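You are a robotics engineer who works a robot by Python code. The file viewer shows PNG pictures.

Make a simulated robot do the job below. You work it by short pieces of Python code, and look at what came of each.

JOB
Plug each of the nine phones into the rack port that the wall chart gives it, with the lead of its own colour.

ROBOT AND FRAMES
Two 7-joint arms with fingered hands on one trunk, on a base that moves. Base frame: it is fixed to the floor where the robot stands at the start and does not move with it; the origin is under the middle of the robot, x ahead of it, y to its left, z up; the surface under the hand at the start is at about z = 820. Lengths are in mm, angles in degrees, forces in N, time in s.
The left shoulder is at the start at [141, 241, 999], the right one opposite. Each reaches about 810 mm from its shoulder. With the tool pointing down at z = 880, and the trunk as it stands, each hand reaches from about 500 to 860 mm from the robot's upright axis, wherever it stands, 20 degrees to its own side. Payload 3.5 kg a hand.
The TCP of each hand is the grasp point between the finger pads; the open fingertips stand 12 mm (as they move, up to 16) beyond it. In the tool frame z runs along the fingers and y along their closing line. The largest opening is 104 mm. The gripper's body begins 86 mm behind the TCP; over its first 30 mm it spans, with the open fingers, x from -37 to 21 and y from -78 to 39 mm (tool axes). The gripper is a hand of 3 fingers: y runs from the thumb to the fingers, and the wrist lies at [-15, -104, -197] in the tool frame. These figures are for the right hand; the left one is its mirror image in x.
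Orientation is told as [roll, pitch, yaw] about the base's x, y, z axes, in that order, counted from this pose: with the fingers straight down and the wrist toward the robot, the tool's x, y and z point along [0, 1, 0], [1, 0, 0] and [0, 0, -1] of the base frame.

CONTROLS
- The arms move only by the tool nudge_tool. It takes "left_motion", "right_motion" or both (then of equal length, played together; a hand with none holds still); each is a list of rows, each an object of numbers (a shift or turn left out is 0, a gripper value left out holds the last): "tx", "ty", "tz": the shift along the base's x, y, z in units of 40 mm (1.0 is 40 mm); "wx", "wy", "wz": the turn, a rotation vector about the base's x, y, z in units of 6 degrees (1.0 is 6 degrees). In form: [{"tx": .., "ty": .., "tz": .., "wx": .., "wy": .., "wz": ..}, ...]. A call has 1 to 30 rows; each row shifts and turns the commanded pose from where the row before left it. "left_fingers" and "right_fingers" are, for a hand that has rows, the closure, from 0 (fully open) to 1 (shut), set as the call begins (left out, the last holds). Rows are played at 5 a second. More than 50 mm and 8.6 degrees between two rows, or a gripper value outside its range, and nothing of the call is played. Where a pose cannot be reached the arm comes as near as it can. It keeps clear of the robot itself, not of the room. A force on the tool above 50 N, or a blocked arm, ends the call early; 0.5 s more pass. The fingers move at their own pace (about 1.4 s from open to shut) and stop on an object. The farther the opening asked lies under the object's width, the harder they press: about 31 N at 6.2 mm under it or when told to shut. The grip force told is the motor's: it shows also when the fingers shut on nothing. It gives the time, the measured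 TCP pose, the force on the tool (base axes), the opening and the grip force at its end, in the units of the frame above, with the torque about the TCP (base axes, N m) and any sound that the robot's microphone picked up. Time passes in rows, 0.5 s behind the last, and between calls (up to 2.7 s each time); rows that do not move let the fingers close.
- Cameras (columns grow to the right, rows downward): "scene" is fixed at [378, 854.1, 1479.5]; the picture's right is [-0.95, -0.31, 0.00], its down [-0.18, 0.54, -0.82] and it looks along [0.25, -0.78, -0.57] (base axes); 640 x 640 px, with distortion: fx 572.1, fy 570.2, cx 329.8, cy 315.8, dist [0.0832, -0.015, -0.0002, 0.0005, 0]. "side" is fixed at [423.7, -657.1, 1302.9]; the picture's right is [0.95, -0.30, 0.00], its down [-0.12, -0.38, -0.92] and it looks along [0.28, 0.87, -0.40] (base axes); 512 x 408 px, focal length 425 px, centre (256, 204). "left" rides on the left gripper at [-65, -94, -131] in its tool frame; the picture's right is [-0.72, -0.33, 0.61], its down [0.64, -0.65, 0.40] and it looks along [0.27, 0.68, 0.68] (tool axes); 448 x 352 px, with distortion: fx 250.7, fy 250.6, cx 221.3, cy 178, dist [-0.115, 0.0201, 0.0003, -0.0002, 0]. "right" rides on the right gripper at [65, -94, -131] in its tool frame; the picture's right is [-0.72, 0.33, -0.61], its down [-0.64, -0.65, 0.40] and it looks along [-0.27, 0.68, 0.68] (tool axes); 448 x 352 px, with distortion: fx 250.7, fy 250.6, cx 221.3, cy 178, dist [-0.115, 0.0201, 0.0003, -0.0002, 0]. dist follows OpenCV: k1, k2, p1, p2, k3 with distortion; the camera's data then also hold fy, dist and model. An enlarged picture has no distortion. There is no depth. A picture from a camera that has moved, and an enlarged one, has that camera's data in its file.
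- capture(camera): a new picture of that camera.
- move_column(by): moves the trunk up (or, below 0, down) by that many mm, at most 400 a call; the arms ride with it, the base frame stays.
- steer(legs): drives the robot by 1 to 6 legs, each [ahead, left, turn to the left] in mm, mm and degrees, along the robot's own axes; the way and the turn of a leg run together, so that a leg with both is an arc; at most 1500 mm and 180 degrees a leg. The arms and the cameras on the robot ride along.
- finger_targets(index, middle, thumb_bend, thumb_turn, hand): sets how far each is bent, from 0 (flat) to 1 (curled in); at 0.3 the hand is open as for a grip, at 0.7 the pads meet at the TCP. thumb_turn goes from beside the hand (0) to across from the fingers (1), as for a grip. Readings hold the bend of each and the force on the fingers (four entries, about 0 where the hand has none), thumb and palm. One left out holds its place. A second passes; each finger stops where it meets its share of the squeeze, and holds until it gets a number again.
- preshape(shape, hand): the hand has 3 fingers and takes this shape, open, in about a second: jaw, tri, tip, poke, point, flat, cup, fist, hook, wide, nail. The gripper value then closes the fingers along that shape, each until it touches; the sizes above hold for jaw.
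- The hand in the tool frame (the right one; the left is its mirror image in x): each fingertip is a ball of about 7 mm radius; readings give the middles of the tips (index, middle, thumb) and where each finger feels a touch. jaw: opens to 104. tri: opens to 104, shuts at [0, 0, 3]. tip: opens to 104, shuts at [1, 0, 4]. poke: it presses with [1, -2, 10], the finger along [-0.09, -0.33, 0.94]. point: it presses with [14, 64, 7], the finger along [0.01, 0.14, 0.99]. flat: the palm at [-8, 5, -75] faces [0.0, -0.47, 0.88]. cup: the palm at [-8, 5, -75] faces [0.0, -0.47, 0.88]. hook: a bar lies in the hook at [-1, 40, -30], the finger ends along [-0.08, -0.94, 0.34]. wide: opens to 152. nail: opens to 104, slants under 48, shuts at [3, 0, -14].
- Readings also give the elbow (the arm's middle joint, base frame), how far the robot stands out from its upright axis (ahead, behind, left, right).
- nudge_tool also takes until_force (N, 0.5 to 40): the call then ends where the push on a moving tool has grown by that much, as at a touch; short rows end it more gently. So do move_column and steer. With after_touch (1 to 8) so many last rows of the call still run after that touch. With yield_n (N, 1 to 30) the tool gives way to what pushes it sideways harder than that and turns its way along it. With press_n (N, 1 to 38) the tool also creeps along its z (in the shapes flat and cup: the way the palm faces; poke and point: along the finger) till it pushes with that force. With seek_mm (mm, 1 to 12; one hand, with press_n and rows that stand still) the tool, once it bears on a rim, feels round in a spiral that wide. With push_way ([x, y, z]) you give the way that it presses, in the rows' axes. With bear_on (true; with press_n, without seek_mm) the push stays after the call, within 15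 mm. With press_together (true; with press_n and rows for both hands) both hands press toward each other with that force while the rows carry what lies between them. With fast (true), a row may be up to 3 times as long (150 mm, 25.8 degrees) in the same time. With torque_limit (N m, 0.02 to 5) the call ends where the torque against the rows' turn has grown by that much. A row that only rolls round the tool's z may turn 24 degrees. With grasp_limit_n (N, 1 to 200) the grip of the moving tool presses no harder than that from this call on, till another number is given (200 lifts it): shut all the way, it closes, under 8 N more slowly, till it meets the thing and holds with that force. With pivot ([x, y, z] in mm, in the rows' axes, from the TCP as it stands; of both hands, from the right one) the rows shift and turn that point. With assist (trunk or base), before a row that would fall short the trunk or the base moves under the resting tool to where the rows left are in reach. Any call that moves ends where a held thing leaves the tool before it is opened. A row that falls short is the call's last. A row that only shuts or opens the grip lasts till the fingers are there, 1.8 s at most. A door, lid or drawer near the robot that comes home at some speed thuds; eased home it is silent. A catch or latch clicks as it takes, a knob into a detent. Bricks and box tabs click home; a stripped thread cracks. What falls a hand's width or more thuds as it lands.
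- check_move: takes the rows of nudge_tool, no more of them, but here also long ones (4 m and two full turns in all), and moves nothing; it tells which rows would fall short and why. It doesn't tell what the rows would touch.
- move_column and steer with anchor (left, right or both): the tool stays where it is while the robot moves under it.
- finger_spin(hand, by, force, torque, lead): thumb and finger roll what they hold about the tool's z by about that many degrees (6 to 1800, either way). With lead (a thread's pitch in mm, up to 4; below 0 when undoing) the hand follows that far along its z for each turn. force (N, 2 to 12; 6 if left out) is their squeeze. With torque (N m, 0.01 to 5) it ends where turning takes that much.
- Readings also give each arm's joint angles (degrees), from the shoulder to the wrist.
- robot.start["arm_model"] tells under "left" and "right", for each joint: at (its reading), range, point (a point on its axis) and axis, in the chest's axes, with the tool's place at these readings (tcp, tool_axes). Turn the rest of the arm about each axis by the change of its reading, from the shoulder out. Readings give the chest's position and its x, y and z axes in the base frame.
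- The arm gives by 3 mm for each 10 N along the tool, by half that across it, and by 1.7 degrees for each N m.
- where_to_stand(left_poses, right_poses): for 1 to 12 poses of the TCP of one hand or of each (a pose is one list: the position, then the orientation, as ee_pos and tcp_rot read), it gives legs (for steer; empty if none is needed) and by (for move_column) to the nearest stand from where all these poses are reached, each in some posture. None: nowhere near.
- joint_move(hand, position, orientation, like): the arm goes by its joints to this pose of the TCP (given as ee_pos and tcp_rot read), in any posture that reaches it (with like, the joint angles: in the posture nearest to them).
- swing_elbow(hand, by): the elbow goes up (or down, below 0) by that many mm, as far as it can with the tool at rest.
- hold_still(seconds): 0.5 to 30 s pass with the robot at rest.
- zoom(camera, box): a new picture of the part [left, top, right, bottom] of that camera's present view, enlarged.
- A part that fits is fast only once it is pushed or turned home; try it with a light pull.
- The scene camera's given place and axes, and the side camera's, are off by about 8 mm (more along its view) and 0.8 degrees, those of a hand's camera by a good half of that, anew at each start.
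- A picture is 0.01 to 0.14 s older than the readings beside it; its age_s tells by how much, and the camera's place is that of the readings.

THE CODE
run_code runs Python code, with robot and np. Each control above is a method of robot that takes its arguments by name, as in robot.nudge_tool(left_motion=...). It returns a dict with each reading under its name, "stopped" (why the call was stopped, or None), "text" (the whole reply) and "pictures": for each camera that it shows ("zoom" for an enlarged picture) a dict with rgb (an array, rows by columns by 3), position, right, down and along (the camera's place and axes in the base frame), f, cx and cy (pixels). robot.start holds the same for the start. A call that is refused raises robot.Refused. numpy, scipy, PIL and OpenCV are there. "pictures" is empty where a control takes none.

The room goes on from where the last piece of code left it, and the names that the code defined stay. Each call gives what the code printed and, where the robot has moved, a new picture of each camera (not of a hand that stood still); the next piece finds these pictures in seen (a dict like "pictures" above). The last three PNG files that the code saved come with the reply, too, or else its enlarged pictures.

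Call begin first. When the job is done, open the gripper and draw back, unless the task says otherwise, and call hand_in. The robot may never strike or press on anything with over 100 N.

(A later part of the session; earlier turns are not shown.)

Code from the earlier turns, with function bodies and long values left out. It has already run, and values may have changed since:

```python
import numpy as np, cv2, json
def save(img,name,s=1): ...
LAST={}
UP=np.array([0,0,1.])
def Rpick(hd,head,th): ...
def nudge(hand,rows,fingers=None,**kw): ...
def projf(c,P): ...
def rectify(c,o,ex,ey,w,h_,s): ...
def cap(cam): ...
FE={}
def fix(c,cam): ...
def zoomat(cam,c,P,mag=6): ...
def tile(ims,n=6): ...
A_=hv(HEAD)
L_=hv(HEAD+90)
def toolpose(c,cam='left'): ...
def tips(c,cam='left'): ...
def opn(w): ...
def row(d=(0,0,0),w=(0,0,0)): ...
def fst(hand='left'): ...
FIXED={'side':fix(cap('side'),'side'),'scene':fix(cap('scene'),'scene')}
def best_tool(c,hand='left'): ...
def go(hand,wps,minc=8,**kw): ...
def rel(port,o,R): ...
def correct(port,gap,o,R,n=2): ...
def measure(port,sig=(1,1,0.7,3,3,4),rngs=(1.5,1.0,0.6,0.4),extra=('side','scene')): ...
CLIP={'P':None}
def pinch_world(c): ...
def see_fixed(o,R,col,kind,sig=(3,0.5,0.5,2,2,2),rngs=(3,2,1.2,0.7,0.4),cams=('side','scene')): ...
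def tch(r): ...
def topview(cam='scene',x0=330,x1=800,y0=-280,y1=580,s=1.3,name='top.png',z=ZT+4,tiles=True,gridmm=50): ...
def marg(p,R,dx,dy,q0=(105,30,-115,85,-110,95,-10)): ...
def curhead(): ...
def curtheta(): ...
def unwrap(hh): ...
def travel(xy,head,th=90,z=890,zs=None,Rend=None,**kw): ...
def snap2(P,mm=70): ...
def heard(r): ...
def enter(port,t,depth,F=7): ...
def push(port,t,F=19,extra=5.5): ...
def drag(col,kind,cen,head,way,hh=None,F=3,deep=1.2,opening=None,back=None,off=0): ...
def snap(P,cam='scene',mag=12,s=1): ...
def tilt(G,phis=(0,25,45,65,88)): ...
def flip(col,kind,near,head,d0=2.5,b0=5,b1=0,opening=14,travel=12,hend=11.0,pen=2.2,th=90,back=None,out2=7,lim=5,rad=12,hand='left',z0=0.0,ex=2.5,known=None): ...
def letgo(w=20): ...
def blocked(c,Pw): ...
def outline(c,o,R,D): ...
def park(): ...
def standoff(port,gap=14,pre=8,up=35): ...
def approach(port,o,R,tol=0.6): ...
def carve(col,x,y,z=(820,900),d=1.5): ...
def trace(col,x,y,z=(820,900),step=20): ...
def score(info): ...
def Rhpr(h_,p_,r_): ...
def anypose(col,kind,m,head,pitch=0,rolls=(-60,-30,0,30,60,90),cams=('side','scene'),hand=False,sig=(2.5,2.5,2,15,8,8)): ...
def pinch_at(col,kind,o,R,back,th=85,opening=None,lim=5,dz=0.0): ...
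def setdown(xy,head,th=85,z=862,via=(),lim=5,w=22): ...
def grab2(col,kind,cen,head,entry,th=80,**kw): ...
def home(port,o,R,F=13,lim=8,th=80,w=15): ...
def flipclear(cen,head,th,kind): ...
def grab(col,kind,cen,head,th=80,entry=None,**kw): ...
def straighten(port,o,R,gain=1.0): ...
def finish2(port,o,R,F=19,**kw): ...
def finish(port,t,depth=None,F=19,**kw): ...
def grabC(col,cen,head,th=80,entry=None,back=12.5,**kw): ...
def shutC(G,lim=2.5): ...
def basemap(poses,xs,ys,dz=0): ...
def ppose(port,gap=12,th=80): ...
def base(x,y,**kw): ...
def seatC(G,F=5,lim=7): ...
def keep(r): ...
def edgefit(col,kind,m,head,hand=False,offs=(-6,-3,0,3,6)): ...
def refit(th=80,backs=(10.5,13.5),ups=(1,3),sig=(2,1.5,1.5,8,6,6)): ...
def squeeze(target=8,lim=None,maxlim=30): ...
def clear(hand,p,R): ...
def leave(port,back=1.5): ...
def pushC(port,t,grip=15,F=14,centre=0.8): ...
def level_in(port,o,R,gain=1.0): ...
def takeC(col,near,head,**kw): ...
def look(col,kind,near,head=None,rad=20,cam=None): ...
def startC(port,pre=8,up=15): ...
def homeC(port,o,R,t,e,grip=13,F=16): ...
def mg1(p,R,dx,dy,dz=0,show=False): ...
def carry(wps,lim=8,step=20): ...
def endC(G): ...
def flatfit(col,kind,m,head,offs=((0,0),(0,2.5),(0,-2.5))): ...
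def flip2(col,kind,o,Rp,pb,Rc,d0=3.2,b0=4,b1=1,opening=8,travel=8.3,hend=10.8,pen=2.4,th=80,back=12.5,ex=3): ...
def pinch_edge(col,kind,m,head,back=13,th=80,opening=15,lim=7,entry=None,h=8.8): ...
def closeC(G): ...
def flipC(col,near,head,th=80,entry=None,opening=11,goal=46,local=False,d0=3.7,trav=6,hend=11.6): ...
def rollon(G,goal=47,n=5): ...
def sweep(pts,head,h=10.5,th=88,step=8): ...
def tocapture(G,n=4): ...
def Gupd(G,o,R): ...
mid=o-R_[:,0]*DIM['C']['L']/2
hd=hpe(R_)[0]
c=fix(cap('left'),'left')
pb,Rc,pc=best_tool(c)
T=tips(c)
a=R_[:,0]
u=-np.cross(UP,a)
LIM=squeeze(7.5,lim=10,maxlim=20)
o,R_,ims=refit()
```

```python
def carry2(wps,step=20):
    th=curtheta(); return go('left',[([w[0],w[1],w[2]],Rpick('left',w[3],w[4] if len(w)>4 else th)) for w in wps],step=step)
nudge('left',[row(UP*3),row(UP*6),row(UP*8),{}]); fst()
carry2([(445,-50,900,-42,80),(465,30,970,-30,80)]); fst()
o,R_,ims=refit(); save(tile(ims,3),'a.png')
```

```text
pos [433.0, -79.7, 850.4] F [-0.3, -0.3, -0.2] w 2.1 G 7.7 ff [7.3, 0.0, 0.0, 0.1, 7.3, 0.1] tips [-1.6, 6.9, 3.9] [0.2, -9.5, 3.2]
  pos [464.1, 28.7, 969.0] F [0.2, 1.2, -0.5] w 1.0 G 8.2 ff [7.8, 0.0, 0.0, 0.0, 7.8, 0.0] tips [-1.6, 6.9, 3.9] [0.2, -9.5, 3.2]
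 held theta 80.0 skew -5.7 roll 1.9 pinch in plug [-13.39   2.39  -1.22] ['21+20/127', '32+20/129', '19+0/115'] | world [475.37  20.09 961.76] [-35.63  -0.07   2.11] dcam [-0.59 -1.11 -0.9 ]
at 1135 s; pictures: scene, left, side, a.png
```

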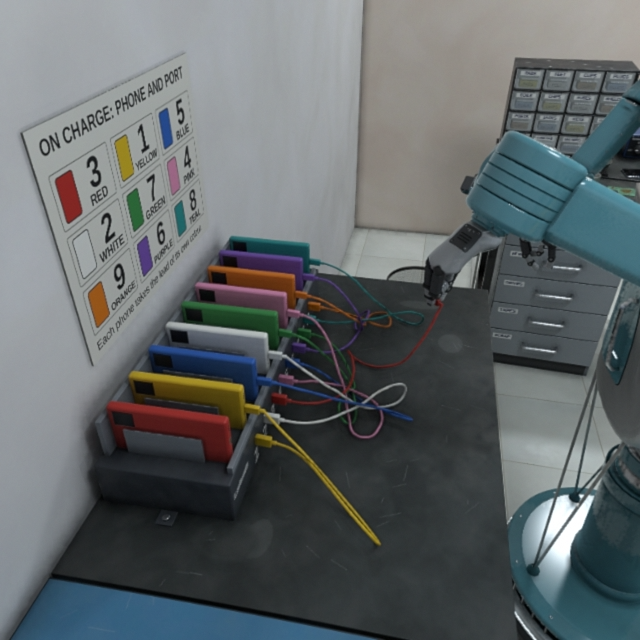

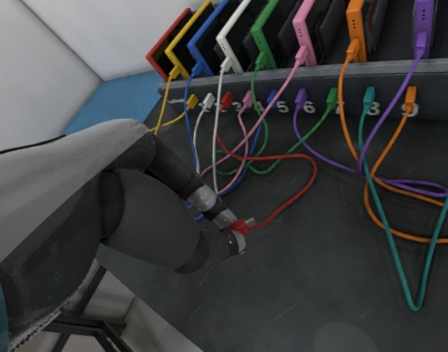

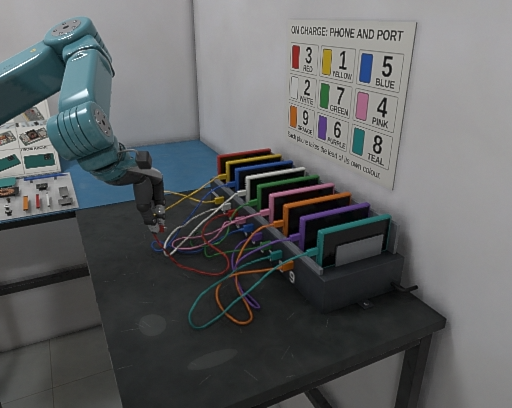

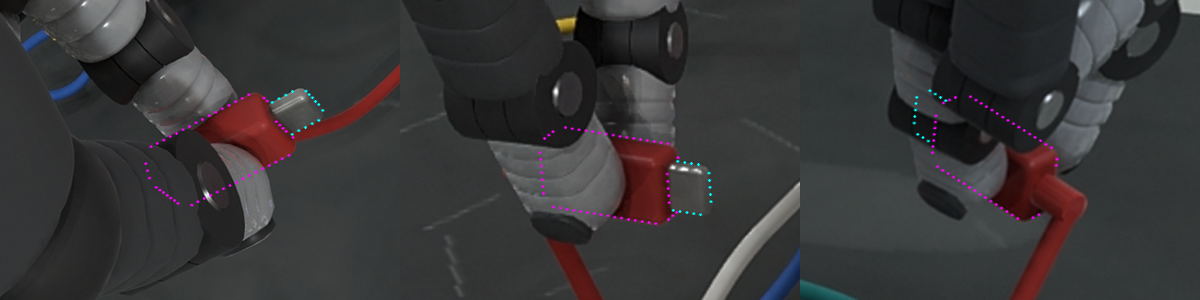

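```python
carry2([(480,130,1020,-20,80),(495,230,1040,-8,80),(520,310,1030,2,80)]); fst()
z1=robot.zoom(camera='scene',box=[230,270,490,530])['pictures']['zoom']['rgb']; z2=robot.zoom(camera='side',box=[120,130,320,310])['pictures']['zoom']['rgb']
save(z1,'a.png'); save(z2,'b.png')
```

```text
pos [520.5, 310.5, 1028.9] F [-0.5, -0.2, -0.3] w 1.4 G 7.5 ff [8.4, 0.1, 0.0, 0.0, 8.3, 0.0] tips [-1.6, 6.8, 4.6] [-1.4, -8.8, 3.2]
at 1139 s; pictures: scene, left, side, a.png, b.png
```

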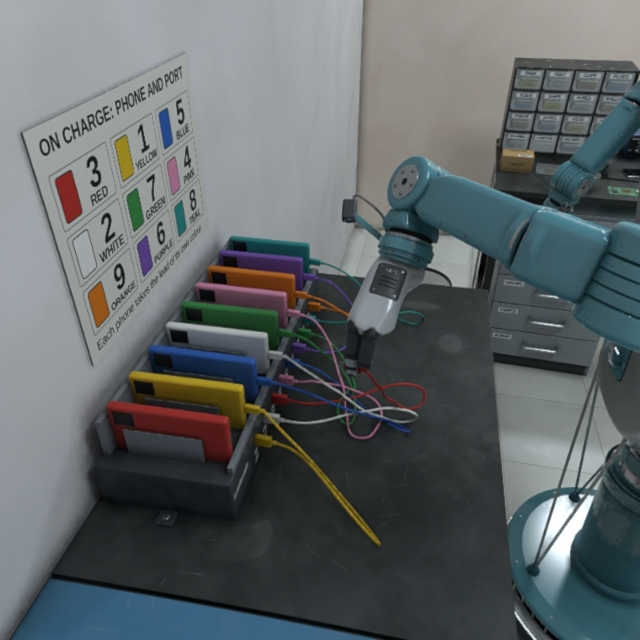

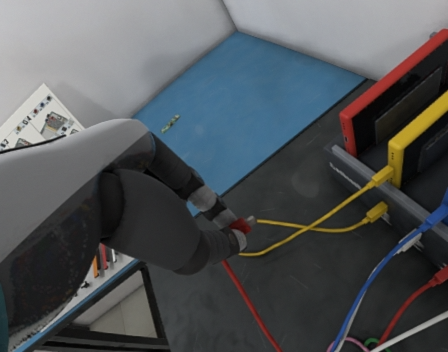

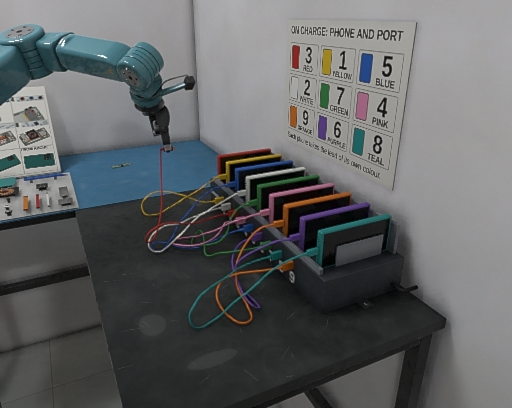

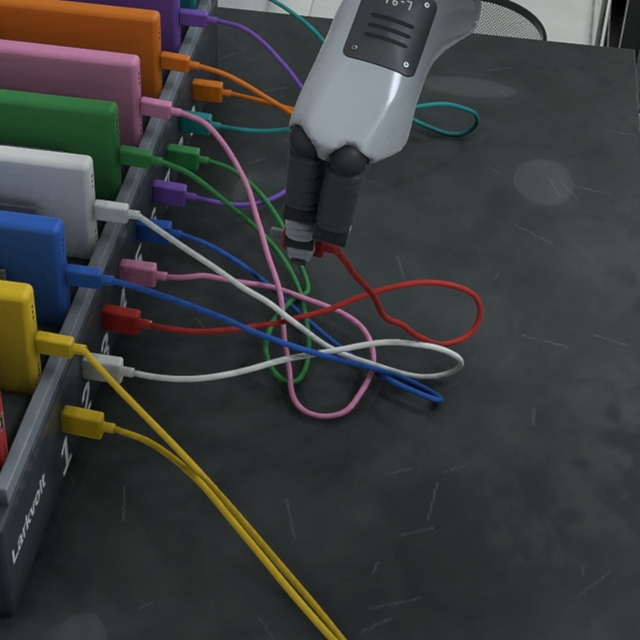

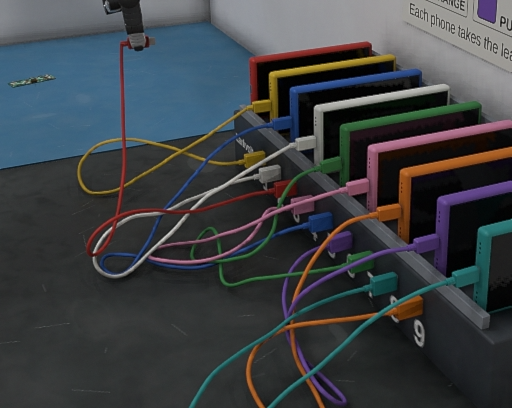

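```python
carry2([(555,380,1005,8,80),(585,392,970,14,80)]); fst()
o,R_,ims=refit(); save(tile(ims,3),'a.png')
```

```text
pos [585.1, 394.2, 970.0] F [1.3, -0.1, -0.6] w 2.1 G 8.6 ff [8.3, 0.0, 0.0, 0.0, 8.3, 0.0] tips [-1.6, 6.8, 4.6] [-1.4, -8.8, 3.2]
 held theta 80.3 skew -3.5 roll 2.5 pinch in plug [-13.51   2.57  -0.99] ['23+22/127', '26+15/120', '24+28/119'] | world [599.47 393.61 964.34] [10.69 -0.01  2.65] dcam [-0.4   0.52  0.55]
at 1141 s; pictures: scene, left, side, a.png
```

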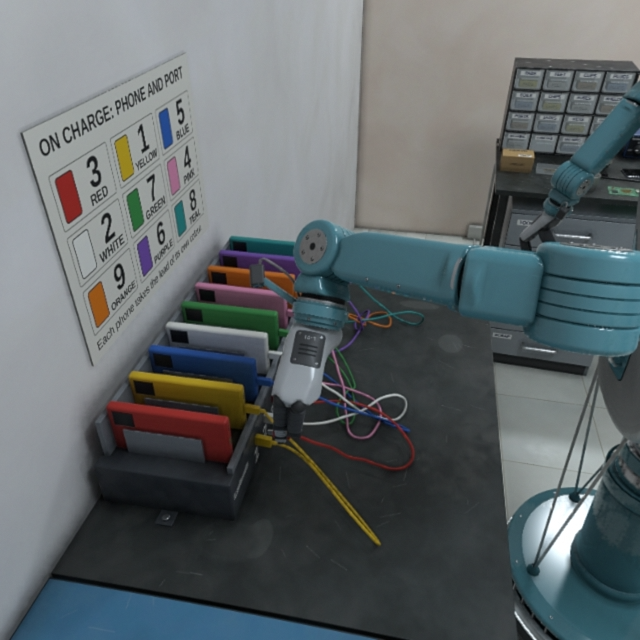

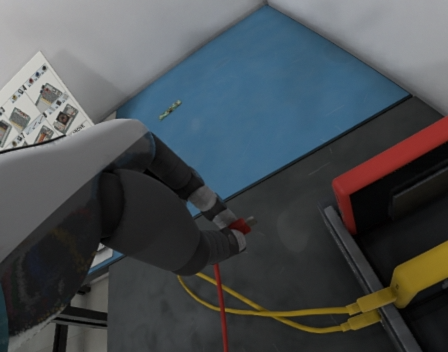

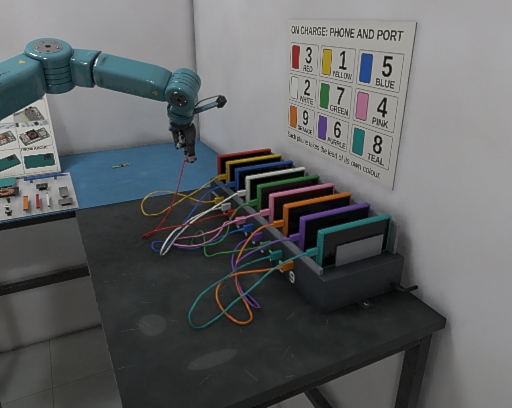

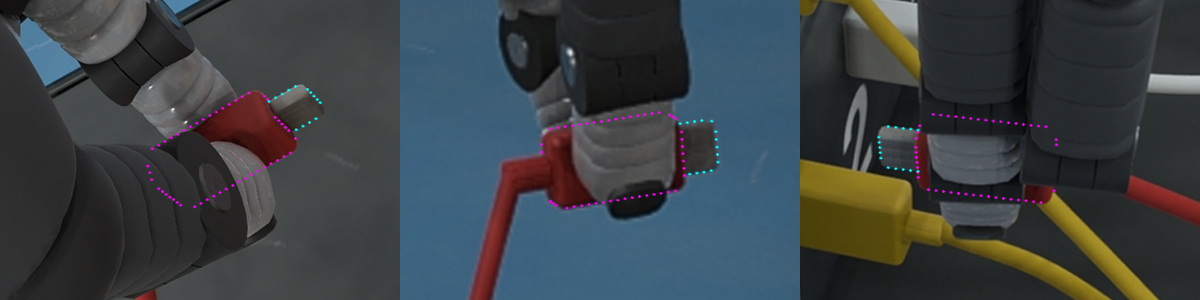

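```python
o,R_,ims,t,e=startC('red'); print(t,e)
```

```text
held theta 80.5 skew -3.4 roll 2.4 pinch in plug [-13.5    2.54  -1.04] ['22+21/127', '25+13/120', '24+28/119'] | world [599.46 393.61 964.3 ] [10.79  0.15  2.53] dcam [-0.41  0.54  0.45]
 end clearance (8.0, 'thumb', 'ph red')
 held theta 80.8 skew -3.6 roll 2.6 pinch in plug [-13.55   2.55  -1.08] ['23+19/127', '21+18/120', '6+19/118'] | world [644.22 389.91 930.13] [7.82 0.42 0.22] dcam [-0.26 -0.42 -0.17]
  >> tip vs port (in,left,up) [-9.99 -2.05  0.56] turn (roll,pitch down,yaw) [-0.22 -0.42 -0.35]
 held theta 80.5 skew -3.4 roll 2.7 pinch in plug [-13.48   2.78  -0.91] ['22+18/127', '17+18/119', '7+21/117'] | world [649.71 392.18 930.02] [ 8.5  -0.31 -0.04] dcam [-1.28 -0.55 -0.44]
  >> tip vs port (in,left,up) [-4.22 -0.51  0.37] turn (roll,pitch down,yaw) [0.04 0.31 0.33]
 held theta 80.6 skew -3.5 roll 2.6 pinch in plug [-14.16   2.54  -1.07] ['26+22/127', '19+17/119', '6+22/117'] | world [650.24 393.7  929.08] [ 7.96  0.21 -0.15] dcam [-0.47  0.24  0.93]
  >> tip vs port (in,left,up) [-3.49  0.86 -0.51] turn (roll,pitch down,yaw) [ 0.15 -0.21 -0.2 ]
 held theta 80.7 skew -3.6 roll 2.3 pinch in plug [-14.17   2.48  -1.11] ['26+17/116', '11+16/119', '6+23/117'] | world [652.4  392.38 929.96] [ 7.91 -0.15  0.15] dcam [-0.7  -0.59 -0.02]
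  >> tip vs port (in,left,up) [-1.54 -0.77  0.32] turn (roll,pitch down,yaw) [-0.15  0.15 -0.26]
 enter: F [ 0.16 -0.33  0.2 ] stop []
 held theta 81.4 skew -9.2 roll 2.5 pinch in plug [-15.71   3.24  -0.86] ['16+0/95', '1+0/98', '3+2/92'] | world [658.89 394.2  929.25] [2.38 0.36 0.05] dcam [-0.1   0.03 -0.46]
  >> tip vs port (in,left,up) [ 5.12 -0.51 -0.33] turn (roll,pitch down,yaw) [-0.06 -0.36 -5.79]
  pos [642.9, 395.0, 934.4] F [0.2, -0.3, 0.2] w 0.0 G 18.2 ff [19.0, 0.0, 0.1, 0.1, 19.0, 0.0] tips [-1.6, 6.8, 4.6] [3.5, -8.6, 2.0]
[ 5.12 -0.51 -0.33] [-0.06 -0.36 -5.79]
at 1147 s; pictures: scene, left, side, a.png
```

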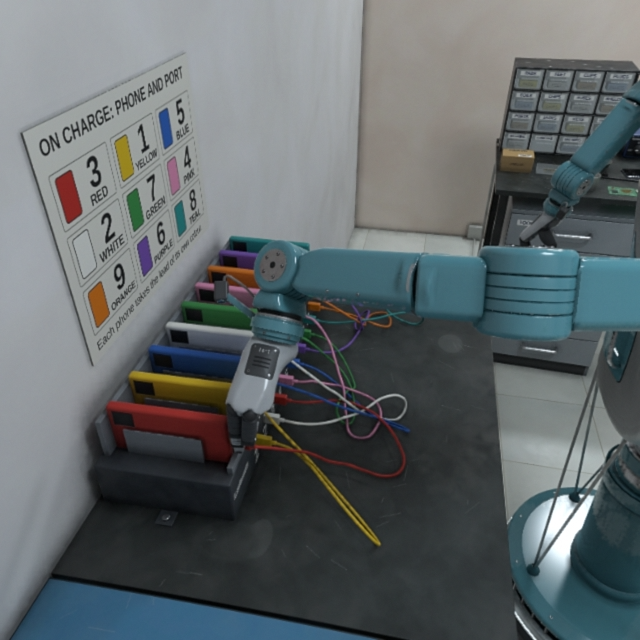

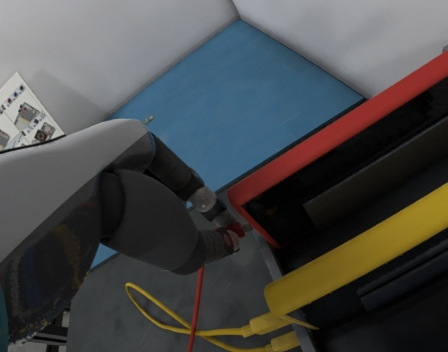

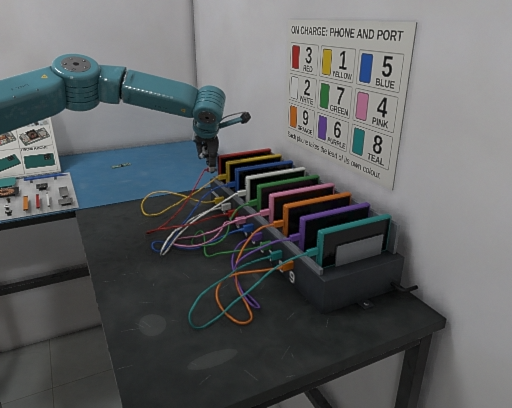

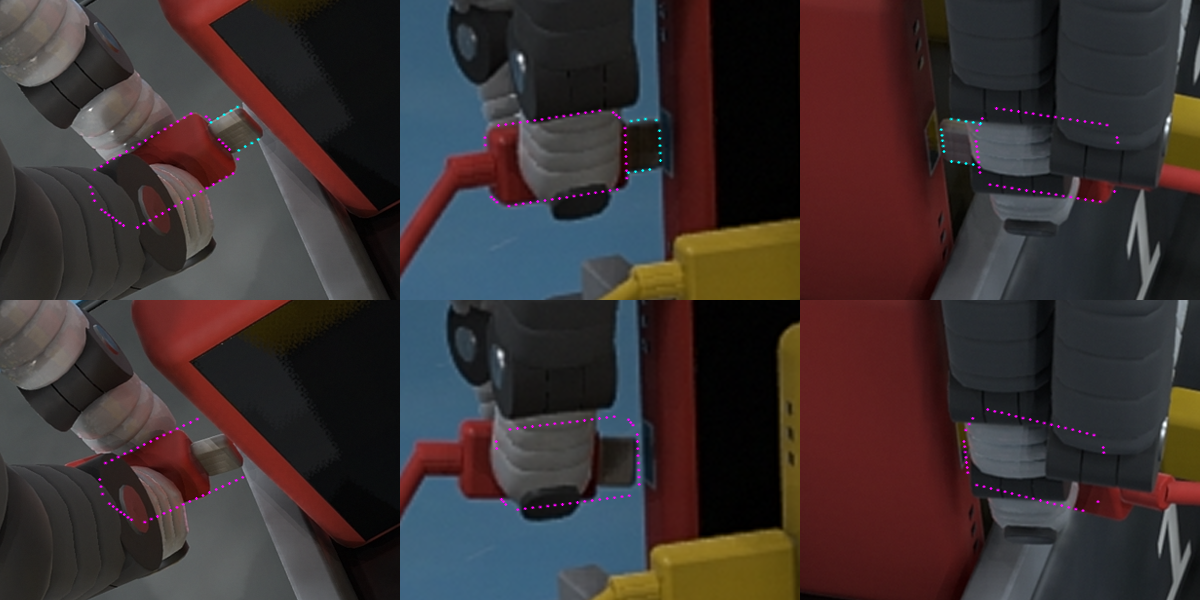

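```python
nudge('left',[row(-A_*3),row(-A_*3),row(-A_*3),{},{}],fingers=1,grasp_limit_n=8); fst(); print(LAST.get('left_touch'))
CLIP['P']=None
c=fix(cap('left'),'left'); p,Rt=toolpose(c); T=tips(c); m=(T[0]+T[2])/2
best=None
for h_ in (-25,-15,-5,5):
    o,R_,ims=anypose('red','C',m-UP*2,h_,rolls=(90,),hand=True)
    save(tile(ims,3),'a%d.png'%(h_//10%3))
```

```text
pos [635.6, 391.9, 934.7] F [0.1, 0.3, -0.5] w 1.5 G 4.3 ff [3.0, 0.1, 0.1, 0.0, 3.0, 0.0] tips [-1.3, 4.7, 3.8] [-2.3, -9.6, 2.6]
[[-1.5, 2.4, 4.2], None, [-2.2, -5.7, 3.1]]
  pose red C mid [636.35 396.62 927.48] [-20.87  11.45  81.12] ['9+4/130', '16+8/128', '2+5/115'] dcam [ 0.08  0.55 -0.31]
  pose red C mid [636.06 390.02 930.99] [ 3.16 11.7  96.62] ['10+16/129', '14+8/122', '3+13/119'] dcam [-0.5  -0.9  -0.37]
  pose red C mid [636.   391.51 929.45] [13.97 -1.66 92.67] ['16+20/127', '15+14/119', '8+20/119'] dcam [-0.29 -0.26 -0.23]
  pose red C mid [636.03 391.44 929.44] [14.22 -1.73 92.82] ['16+20/127', '22+13/119', '8+18/119'] dcam [-0.28 -0.26 -0.28]
at 1148 s; pictures: scene, left, side, a1.png, a2.png, a0.png
```

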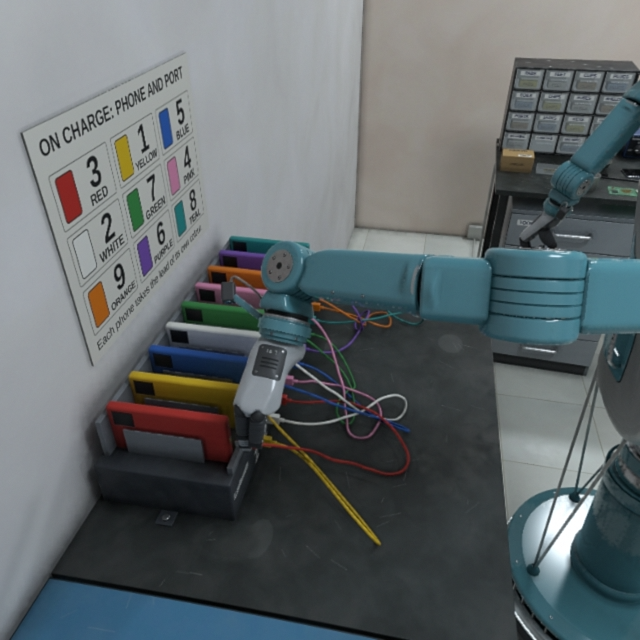

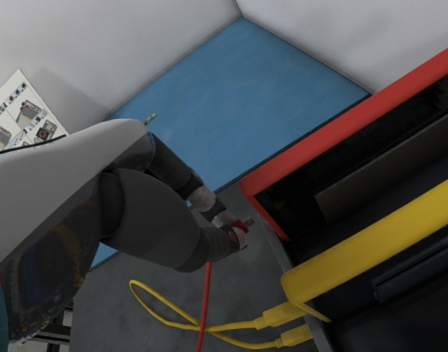

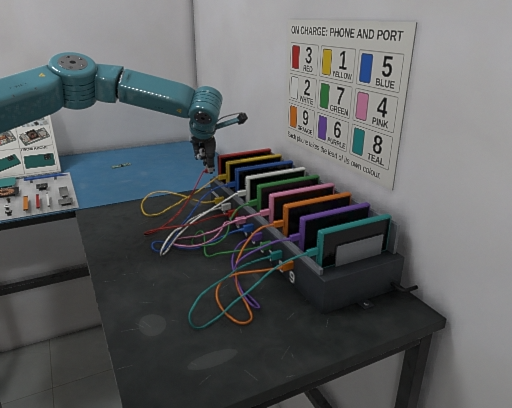

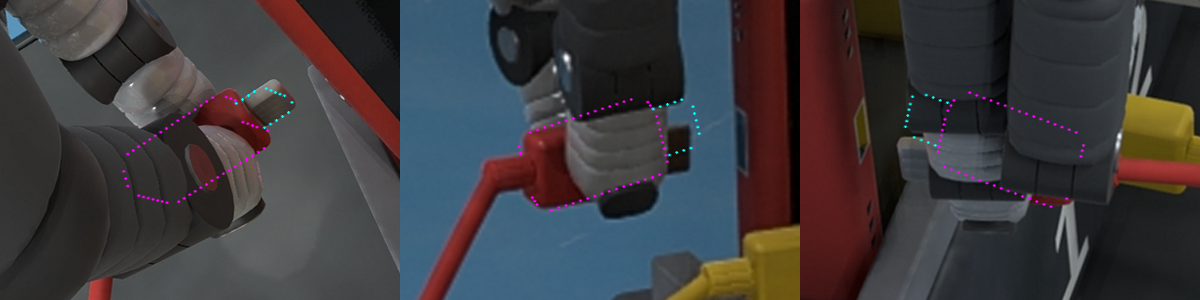

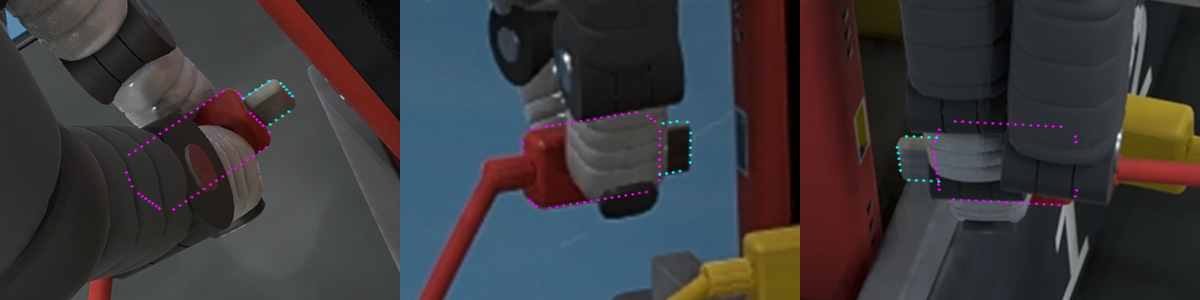

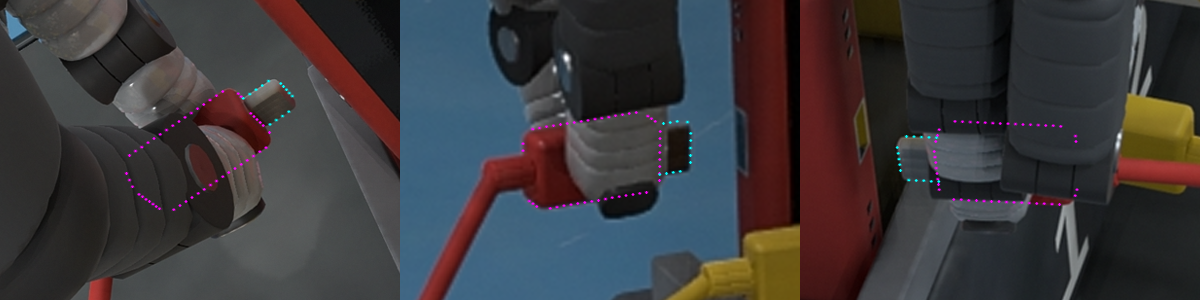

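```python
nudge('left',[{}]*3,fingers=1,grasp_limit_n=12); fst(); print(LAST.get('left_touch'))
o,R_,ims=refit(); save(tile(ims,3),'a.png'); print(rel('red',o,R_))
```

```text
pos [635.6, 391.8, 934.7] F [-0.5, -0.8, -0.1] w 1.9 G 5.3 ff [4.0, 0.0, 0.0, 0.1, 4.0, 0.1] tips [-1.3, 4.7, 3.8] [-0.5, -8.0, 3.5]
[[-0.9, 1.6, 4.1], None, [-1.0, -4.6, 2.9]]
 held theta 78.6 skew -2.7 roll 0.5 pinch in plug [-11.35   2.78  -1.17] ['15+22/127', '19+10/119', '11+15/117'] | world [646.39 393.03 928.95] [ 8.99 -2.18 -1.68] dcam [-0.11 -0.46 -0.19]
(array([-7.4 ,  0.85, -0.91]), array([1.67, 2.19, 0.79]))
at 1149 s; pictures: scene, side, a.png
```

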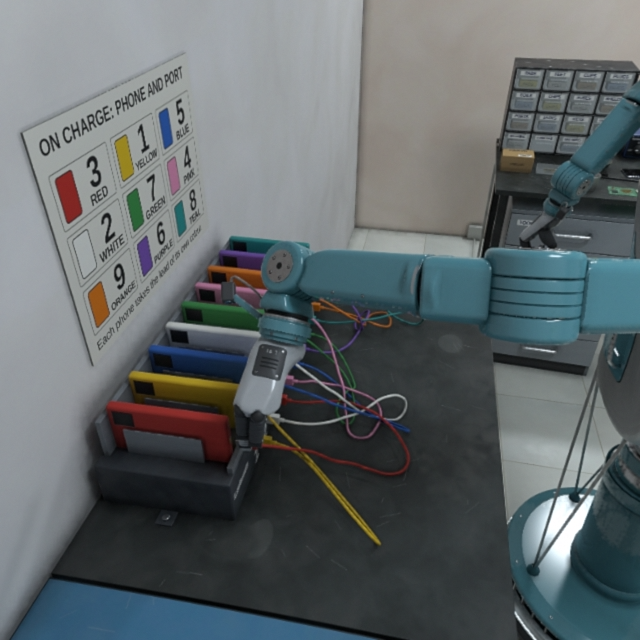

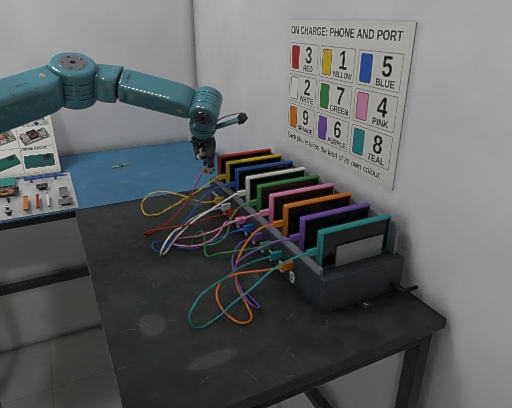

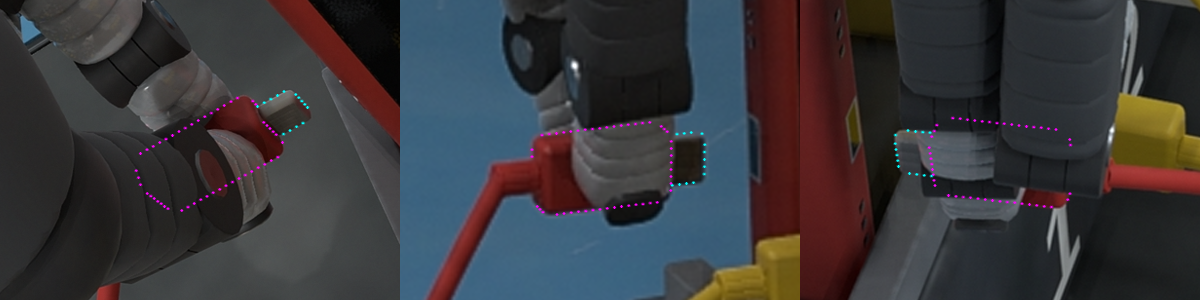

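```python
o,R_,im0,t,e=approach('red',o,R_,tol=0.6); fst(); save(tile(im0,3),'a.png'); print(t,e)
```

```text
held theta 77.9 skew -3.0 roll 0.5 pinch in plug [-11.31   2.62  -1.16] ['14+19/127', '19+15/119', '6+15/117'] | world [648.47 392.17 930.19] [ 7.94 -0.38  0.12] dcam [-0.4  -0.03  0.3 ]
  >> tip vs port (in,left,up) [-5.46 -0.41  0.53] turn (roll,pitch down,yaw) [-0.12  0.38 -0.22]
 held theta 77.9 skew -3.2 roll 0.4 pinch in plug [-11.9    2.83  -1.  ] ['16+18/127', '8+18/119', '8+16/117'] | world [651.67 393.56 929.08] [ 7.89 -0.26 -0.26] dcam [-0.31 -0.04 -0.19]
  >> tip vs port (in,left,up) [-2.09  0.51 -0.56] turn (roll,pitch down,yaw) [ 0.26  0.25 -0.28]
  pos [639.6, 394.7, 936.2] F [0.0, 0.9, 0.1] w 1.9 G 5.3 ff [4.0, 0.0, 0.0, 0.0, 4.0, 0.1] tips [-1.3, 4.7, 3.8] [-0.5, -8.0, 3.5]
[-2.09  0.51 -0.56] [ 0.26  0.25 -0.28]
at 1151 s; pictures: scene, left, side, a.png
```

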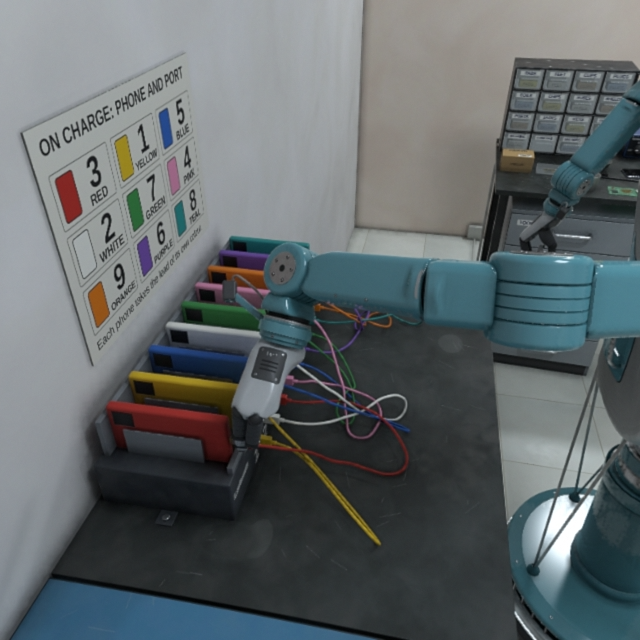

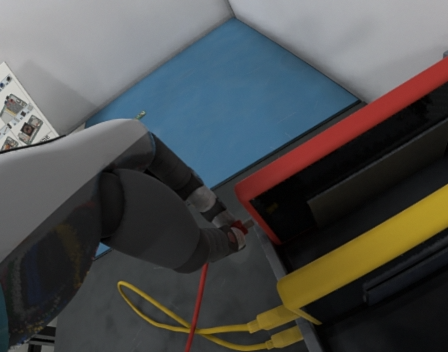

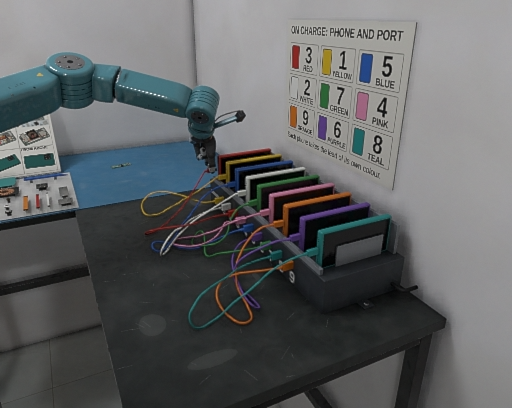

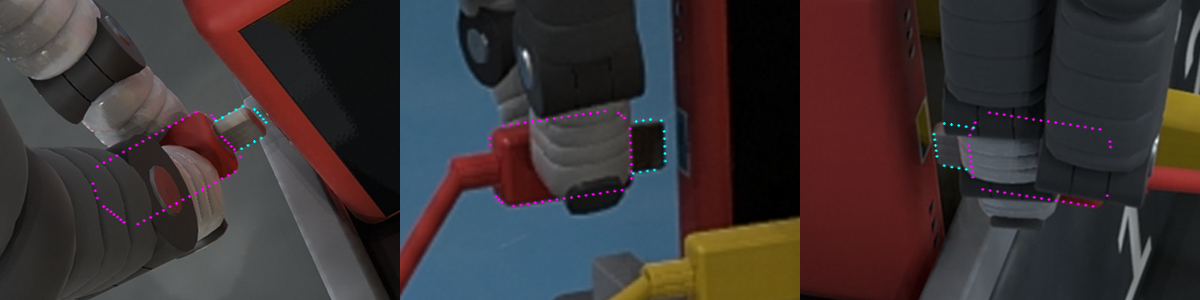

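```python
import types
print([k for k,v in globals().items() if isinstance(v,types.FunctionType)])
P=FE['red']; ims=[]
for e_ in ('side','scene'):
    v=fix(zoomat(e_,FIXED[e_],P,6),e_)
    im=rectify(v,P,-L_,-UP,24,24,20); im=np.clip(255*(im/255.)**0.6,0,255).astype(np.uint8)
    cv2.rectangle(im,(240-int(1.3*20),240-int(4.2*20)),(240+int(1.3*20),240+int(4.2*20)),(0,255,0),1); ims.append(im)
save(np.hstack(ims),'a.png')
```

```text
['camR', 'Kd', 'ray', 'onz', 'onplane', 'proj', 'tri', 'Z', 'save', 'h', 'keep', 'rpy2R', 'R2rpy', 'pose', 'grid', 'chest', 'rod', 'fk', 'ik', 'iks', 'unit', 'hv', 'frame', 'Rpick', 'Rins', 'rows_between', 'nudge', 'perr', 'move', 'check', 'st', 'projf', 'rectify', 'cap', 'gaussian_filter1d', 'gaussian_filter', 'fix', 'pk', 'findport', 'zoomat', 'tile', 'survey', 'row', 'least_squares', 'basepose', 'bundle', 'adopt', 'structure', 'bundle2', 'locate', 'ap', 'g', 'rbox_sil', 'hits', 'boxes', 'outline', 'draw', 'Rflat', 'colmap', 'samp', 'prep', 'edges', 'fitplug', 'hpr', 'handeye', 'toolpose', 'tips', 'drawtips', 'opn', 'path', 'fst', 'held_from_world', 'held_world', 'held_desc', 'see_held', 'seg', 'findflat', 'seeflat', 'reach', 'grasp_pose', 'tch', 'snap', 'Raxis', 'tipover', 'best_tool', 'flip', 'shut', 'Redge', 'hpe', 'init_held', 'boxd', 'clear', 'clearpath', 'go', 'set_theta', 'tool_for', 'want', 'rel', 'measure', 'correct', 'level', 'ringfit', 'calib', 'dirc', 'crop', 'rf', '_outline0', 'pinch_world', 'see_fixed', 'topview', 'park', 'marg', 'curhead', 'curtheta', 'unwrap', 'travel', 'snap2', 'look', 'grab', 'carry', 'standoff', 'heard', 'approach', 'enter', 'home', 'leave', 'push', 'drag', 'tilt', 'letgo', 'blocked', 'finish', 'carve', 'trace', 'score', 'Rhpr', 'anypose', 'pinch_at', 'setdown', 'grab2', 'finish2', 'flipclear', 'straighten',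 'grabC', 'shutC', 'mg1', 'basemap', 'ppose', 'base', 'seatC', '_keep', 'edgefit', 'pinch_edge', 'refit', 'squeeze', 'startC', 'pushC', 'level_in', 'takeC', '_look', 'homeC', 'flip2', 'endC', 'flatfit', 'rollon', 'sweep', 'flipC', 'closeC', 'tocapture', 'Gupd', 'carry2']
at 1151 s; pictures: a.png
```

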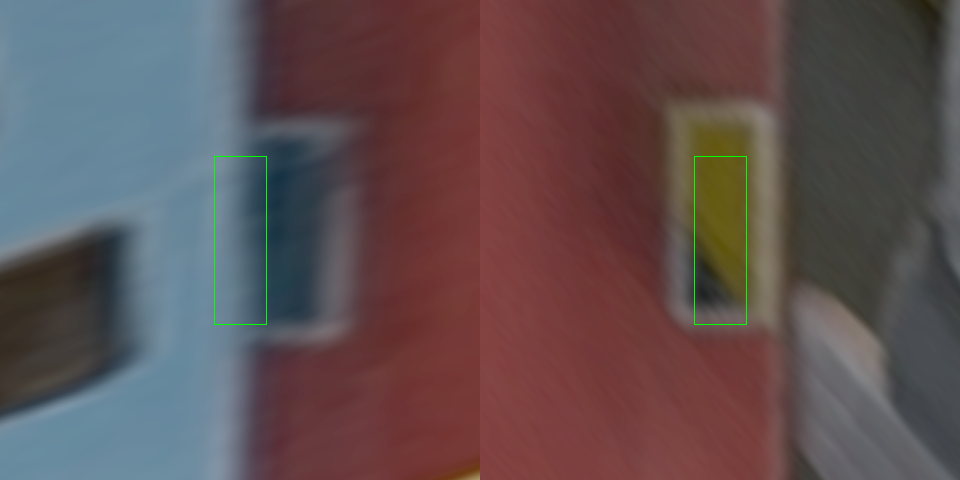

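```python
FE0red=FE['red'].copy()
FE['red']=FE['red']+A_*0.56-L_*1.39-UP*0.2
correct('red',2,o,R_); o,R_,im0,t,e=measure('red',sig=(0.7,0.7,0.5,1.2,1.2,1.2)); fst()
if np.abs(t[1:]).max()<1.2:
    o,R_,im1,t,e=enter('red',t,4.0,F=4.0); fst(); im0=im0+im1
save(tile(im0,3),'a.png')
```

```text
held theta 78.2 skew -2.8 roll 0.8 pinch in plug [-11.94   2.61  -1.28] ['17+16/114', '17+7/119', '8+14/118'] | world [653.19 392.48 929.23] [8.66 0.18 0.03] dcam [-0.85 -0.76  0.45]
  >> tip vs port (in,left,up) [-1.31  0.7  -0.16] turn (roll,pitch down,yaw) [-0.03 -0.18  0.49]
  pos [639.1, 392.4, 936.3] F [-0.3, 0.2, 0.3] w 1.9 G 5.6 ff [4.0, 0.0, 0.1, 0.0, 4.0, 0.0] tips [-1.3, 4.7, 3.8] [-0.5, -8.0, 3.5]
 enter: F [-2.8  0.2 -0.5]  []
 held theta 76.7 skew -8.9 roll 1.1 pinch in plug [-9.97  3.41 -0.59] ['14+14/112', '24+8/108', '12+0/104'] | world [655.4  391.41 929.42] [ 2.56 -1.36  0.6 ] dcam [-0.64  0.76 -0.36]
  >> tip vs port (in,left,up) [ 0.71 -1.36 -0.15] turn (roll,pitch down,yaw) [-0.54  1.39 -5.6 ]
  pos [644.8, 391.6, 936.4] F [-2.8, -0.2, -0.5] w 1.0 G 9.0 ff [4.6, 0.0, 0.1, 0.0, 4.3, 0.0] tips [-0.6, 5.3, 4.4] [0.8, -8.0, 1.7]
at 1153 s; pictures: scene, left, side, a.png
```

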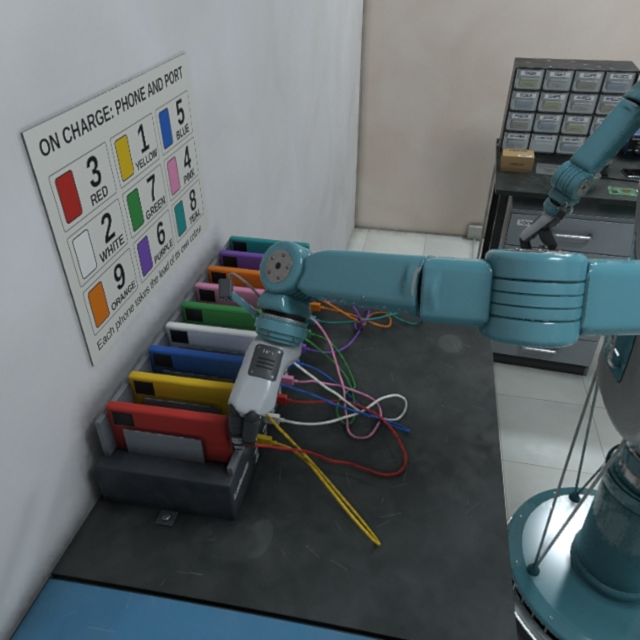

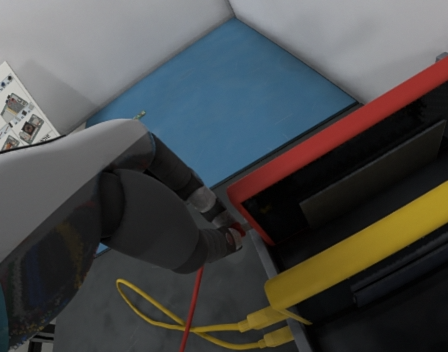

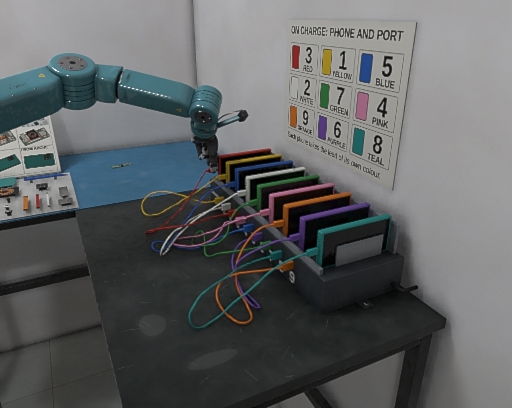

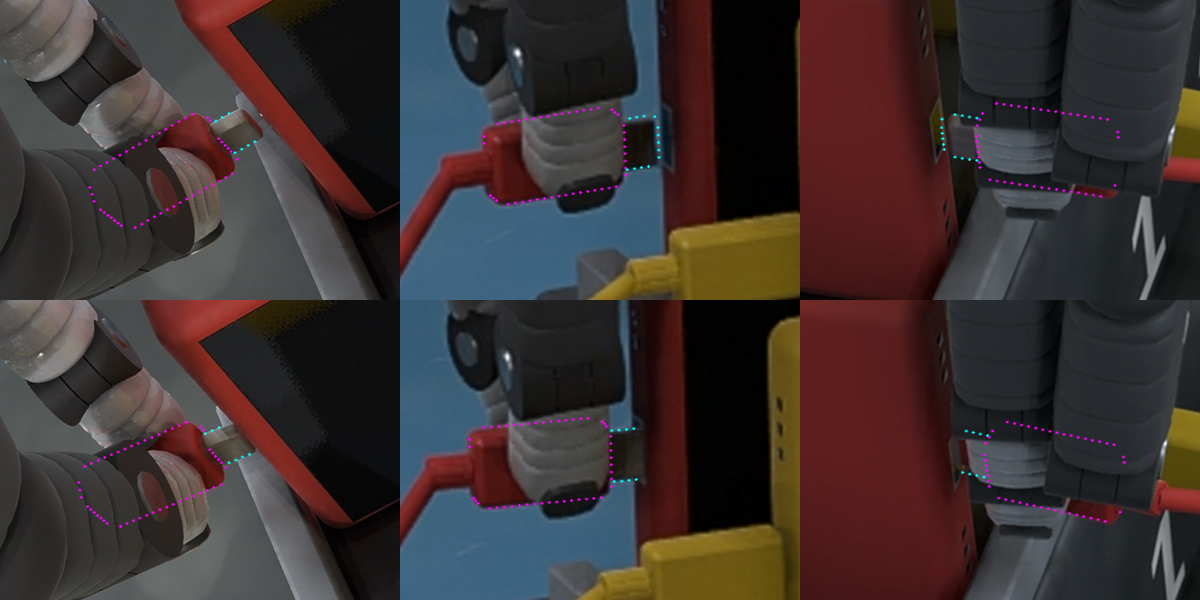

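```python
robot.hold_still(seconds=0.5); 
keep(robot.hold_still(seconds=0.5)); fst(); print(LAST.get('left_touch'))
P=FE['red']; ims=[]
c=fix(cap('left'),'left')
vs=[fix(zoomat('left',c,P,6),'left')]+[fix(zoomat(e_,FIXED[e_],P,6),e_) for e_ in ('side','scene')]
for v in vs:
    uv=projf(v,np.array([P]))[0]; x,y=int(uv[0]),int(uv[1]); im=v['rgb'][max(0,y-70):y+70,max(0,x-70):x+70]
    im=cv2.resize(im,(490,490),interpolation=cv2.INTER_CUBIC); im=np.clip(255*(im/255.)**0.6,0,255).astype(np.uint8); ims.append(im)
save(np.hstack(ims),'a.png')
```

```text
pos [643.9, 393.7, 935.4] F [-3.9, 1.5, -0.9] w 0.9 G 12.4 ff [9.8, 0.0, 0.0, 0.1, 8.6, 0.0] tips [-3.1, 5.0, 3.7] [0.4, -6.3, 1.1]
[[-2.4, 3.4, 4.2], None, [-0.3, -3.3, 2.0]]
at 1154 s; pictures: scene, side, a.png
```

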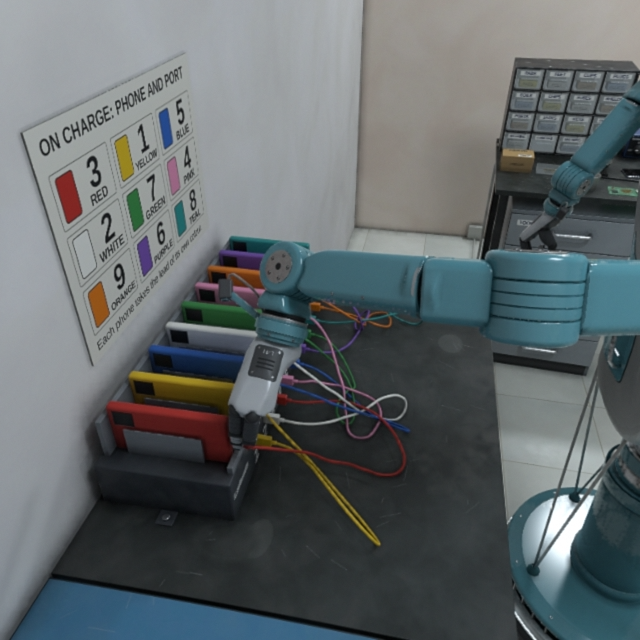

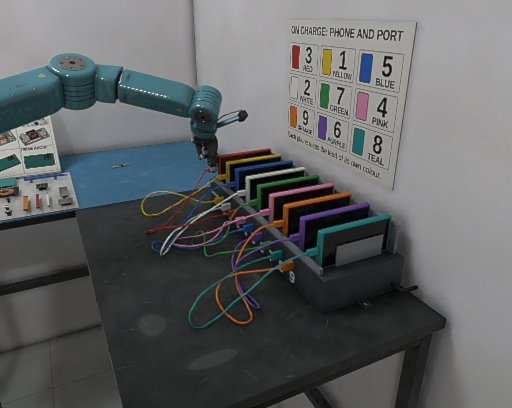

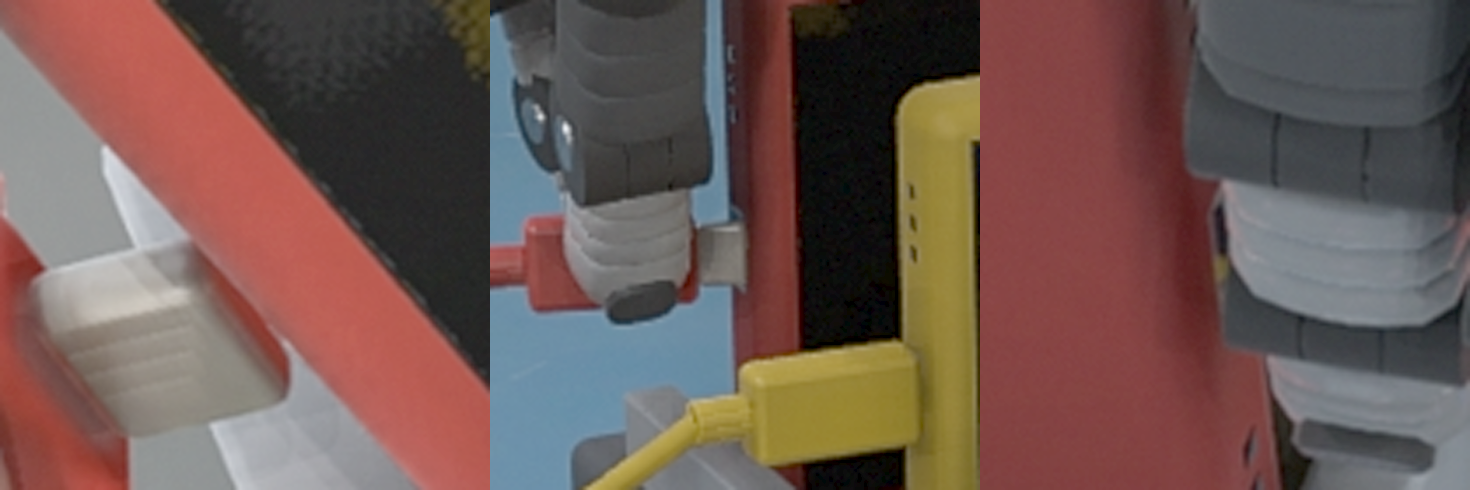

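```python
nudge('left',[row(-A_*3),row(-A_*4),row(-A_*6),row(-A_*10),{}],fingers=1,grasp_limit_n=10); fst(); print(LAST.get('left_touch'))
CLIP['P']=None
o,R_,ims=refit(backs=(8.5,10.5,13)); save(tile(ims,3),'a.png')
topview(x0=400,x1=720,y0=200,y1=560,s=2,name='b.png')
```

```text
pos [622.5, 388.0, 935.9] F [0.0, 0.1, 0.0] w 1.0 G 4.7 ff [3.4, 0.1, 0.0, 0.1, 3.4, 0.1] tips [-1.5, 5.1, 4.5] [-2.4, -8.7, 2.9]
[[-2.1, 2.0, 3.6], None, [-2.7, -5.1, 2.7]]
 held theta 77.6 skew 4.8 roll 5.0 pinch in plug [-11.4    3.27  -1.37] ['17+28/126', '29+15/120', '0+18/119'] | world [634.94 389.27 930.09] [16.26 -0.08  4.61] dcam [-0.34 -0.09 -0.4 ]
at 1155 s; pictures: scene, left, side, a.png, b.png
```

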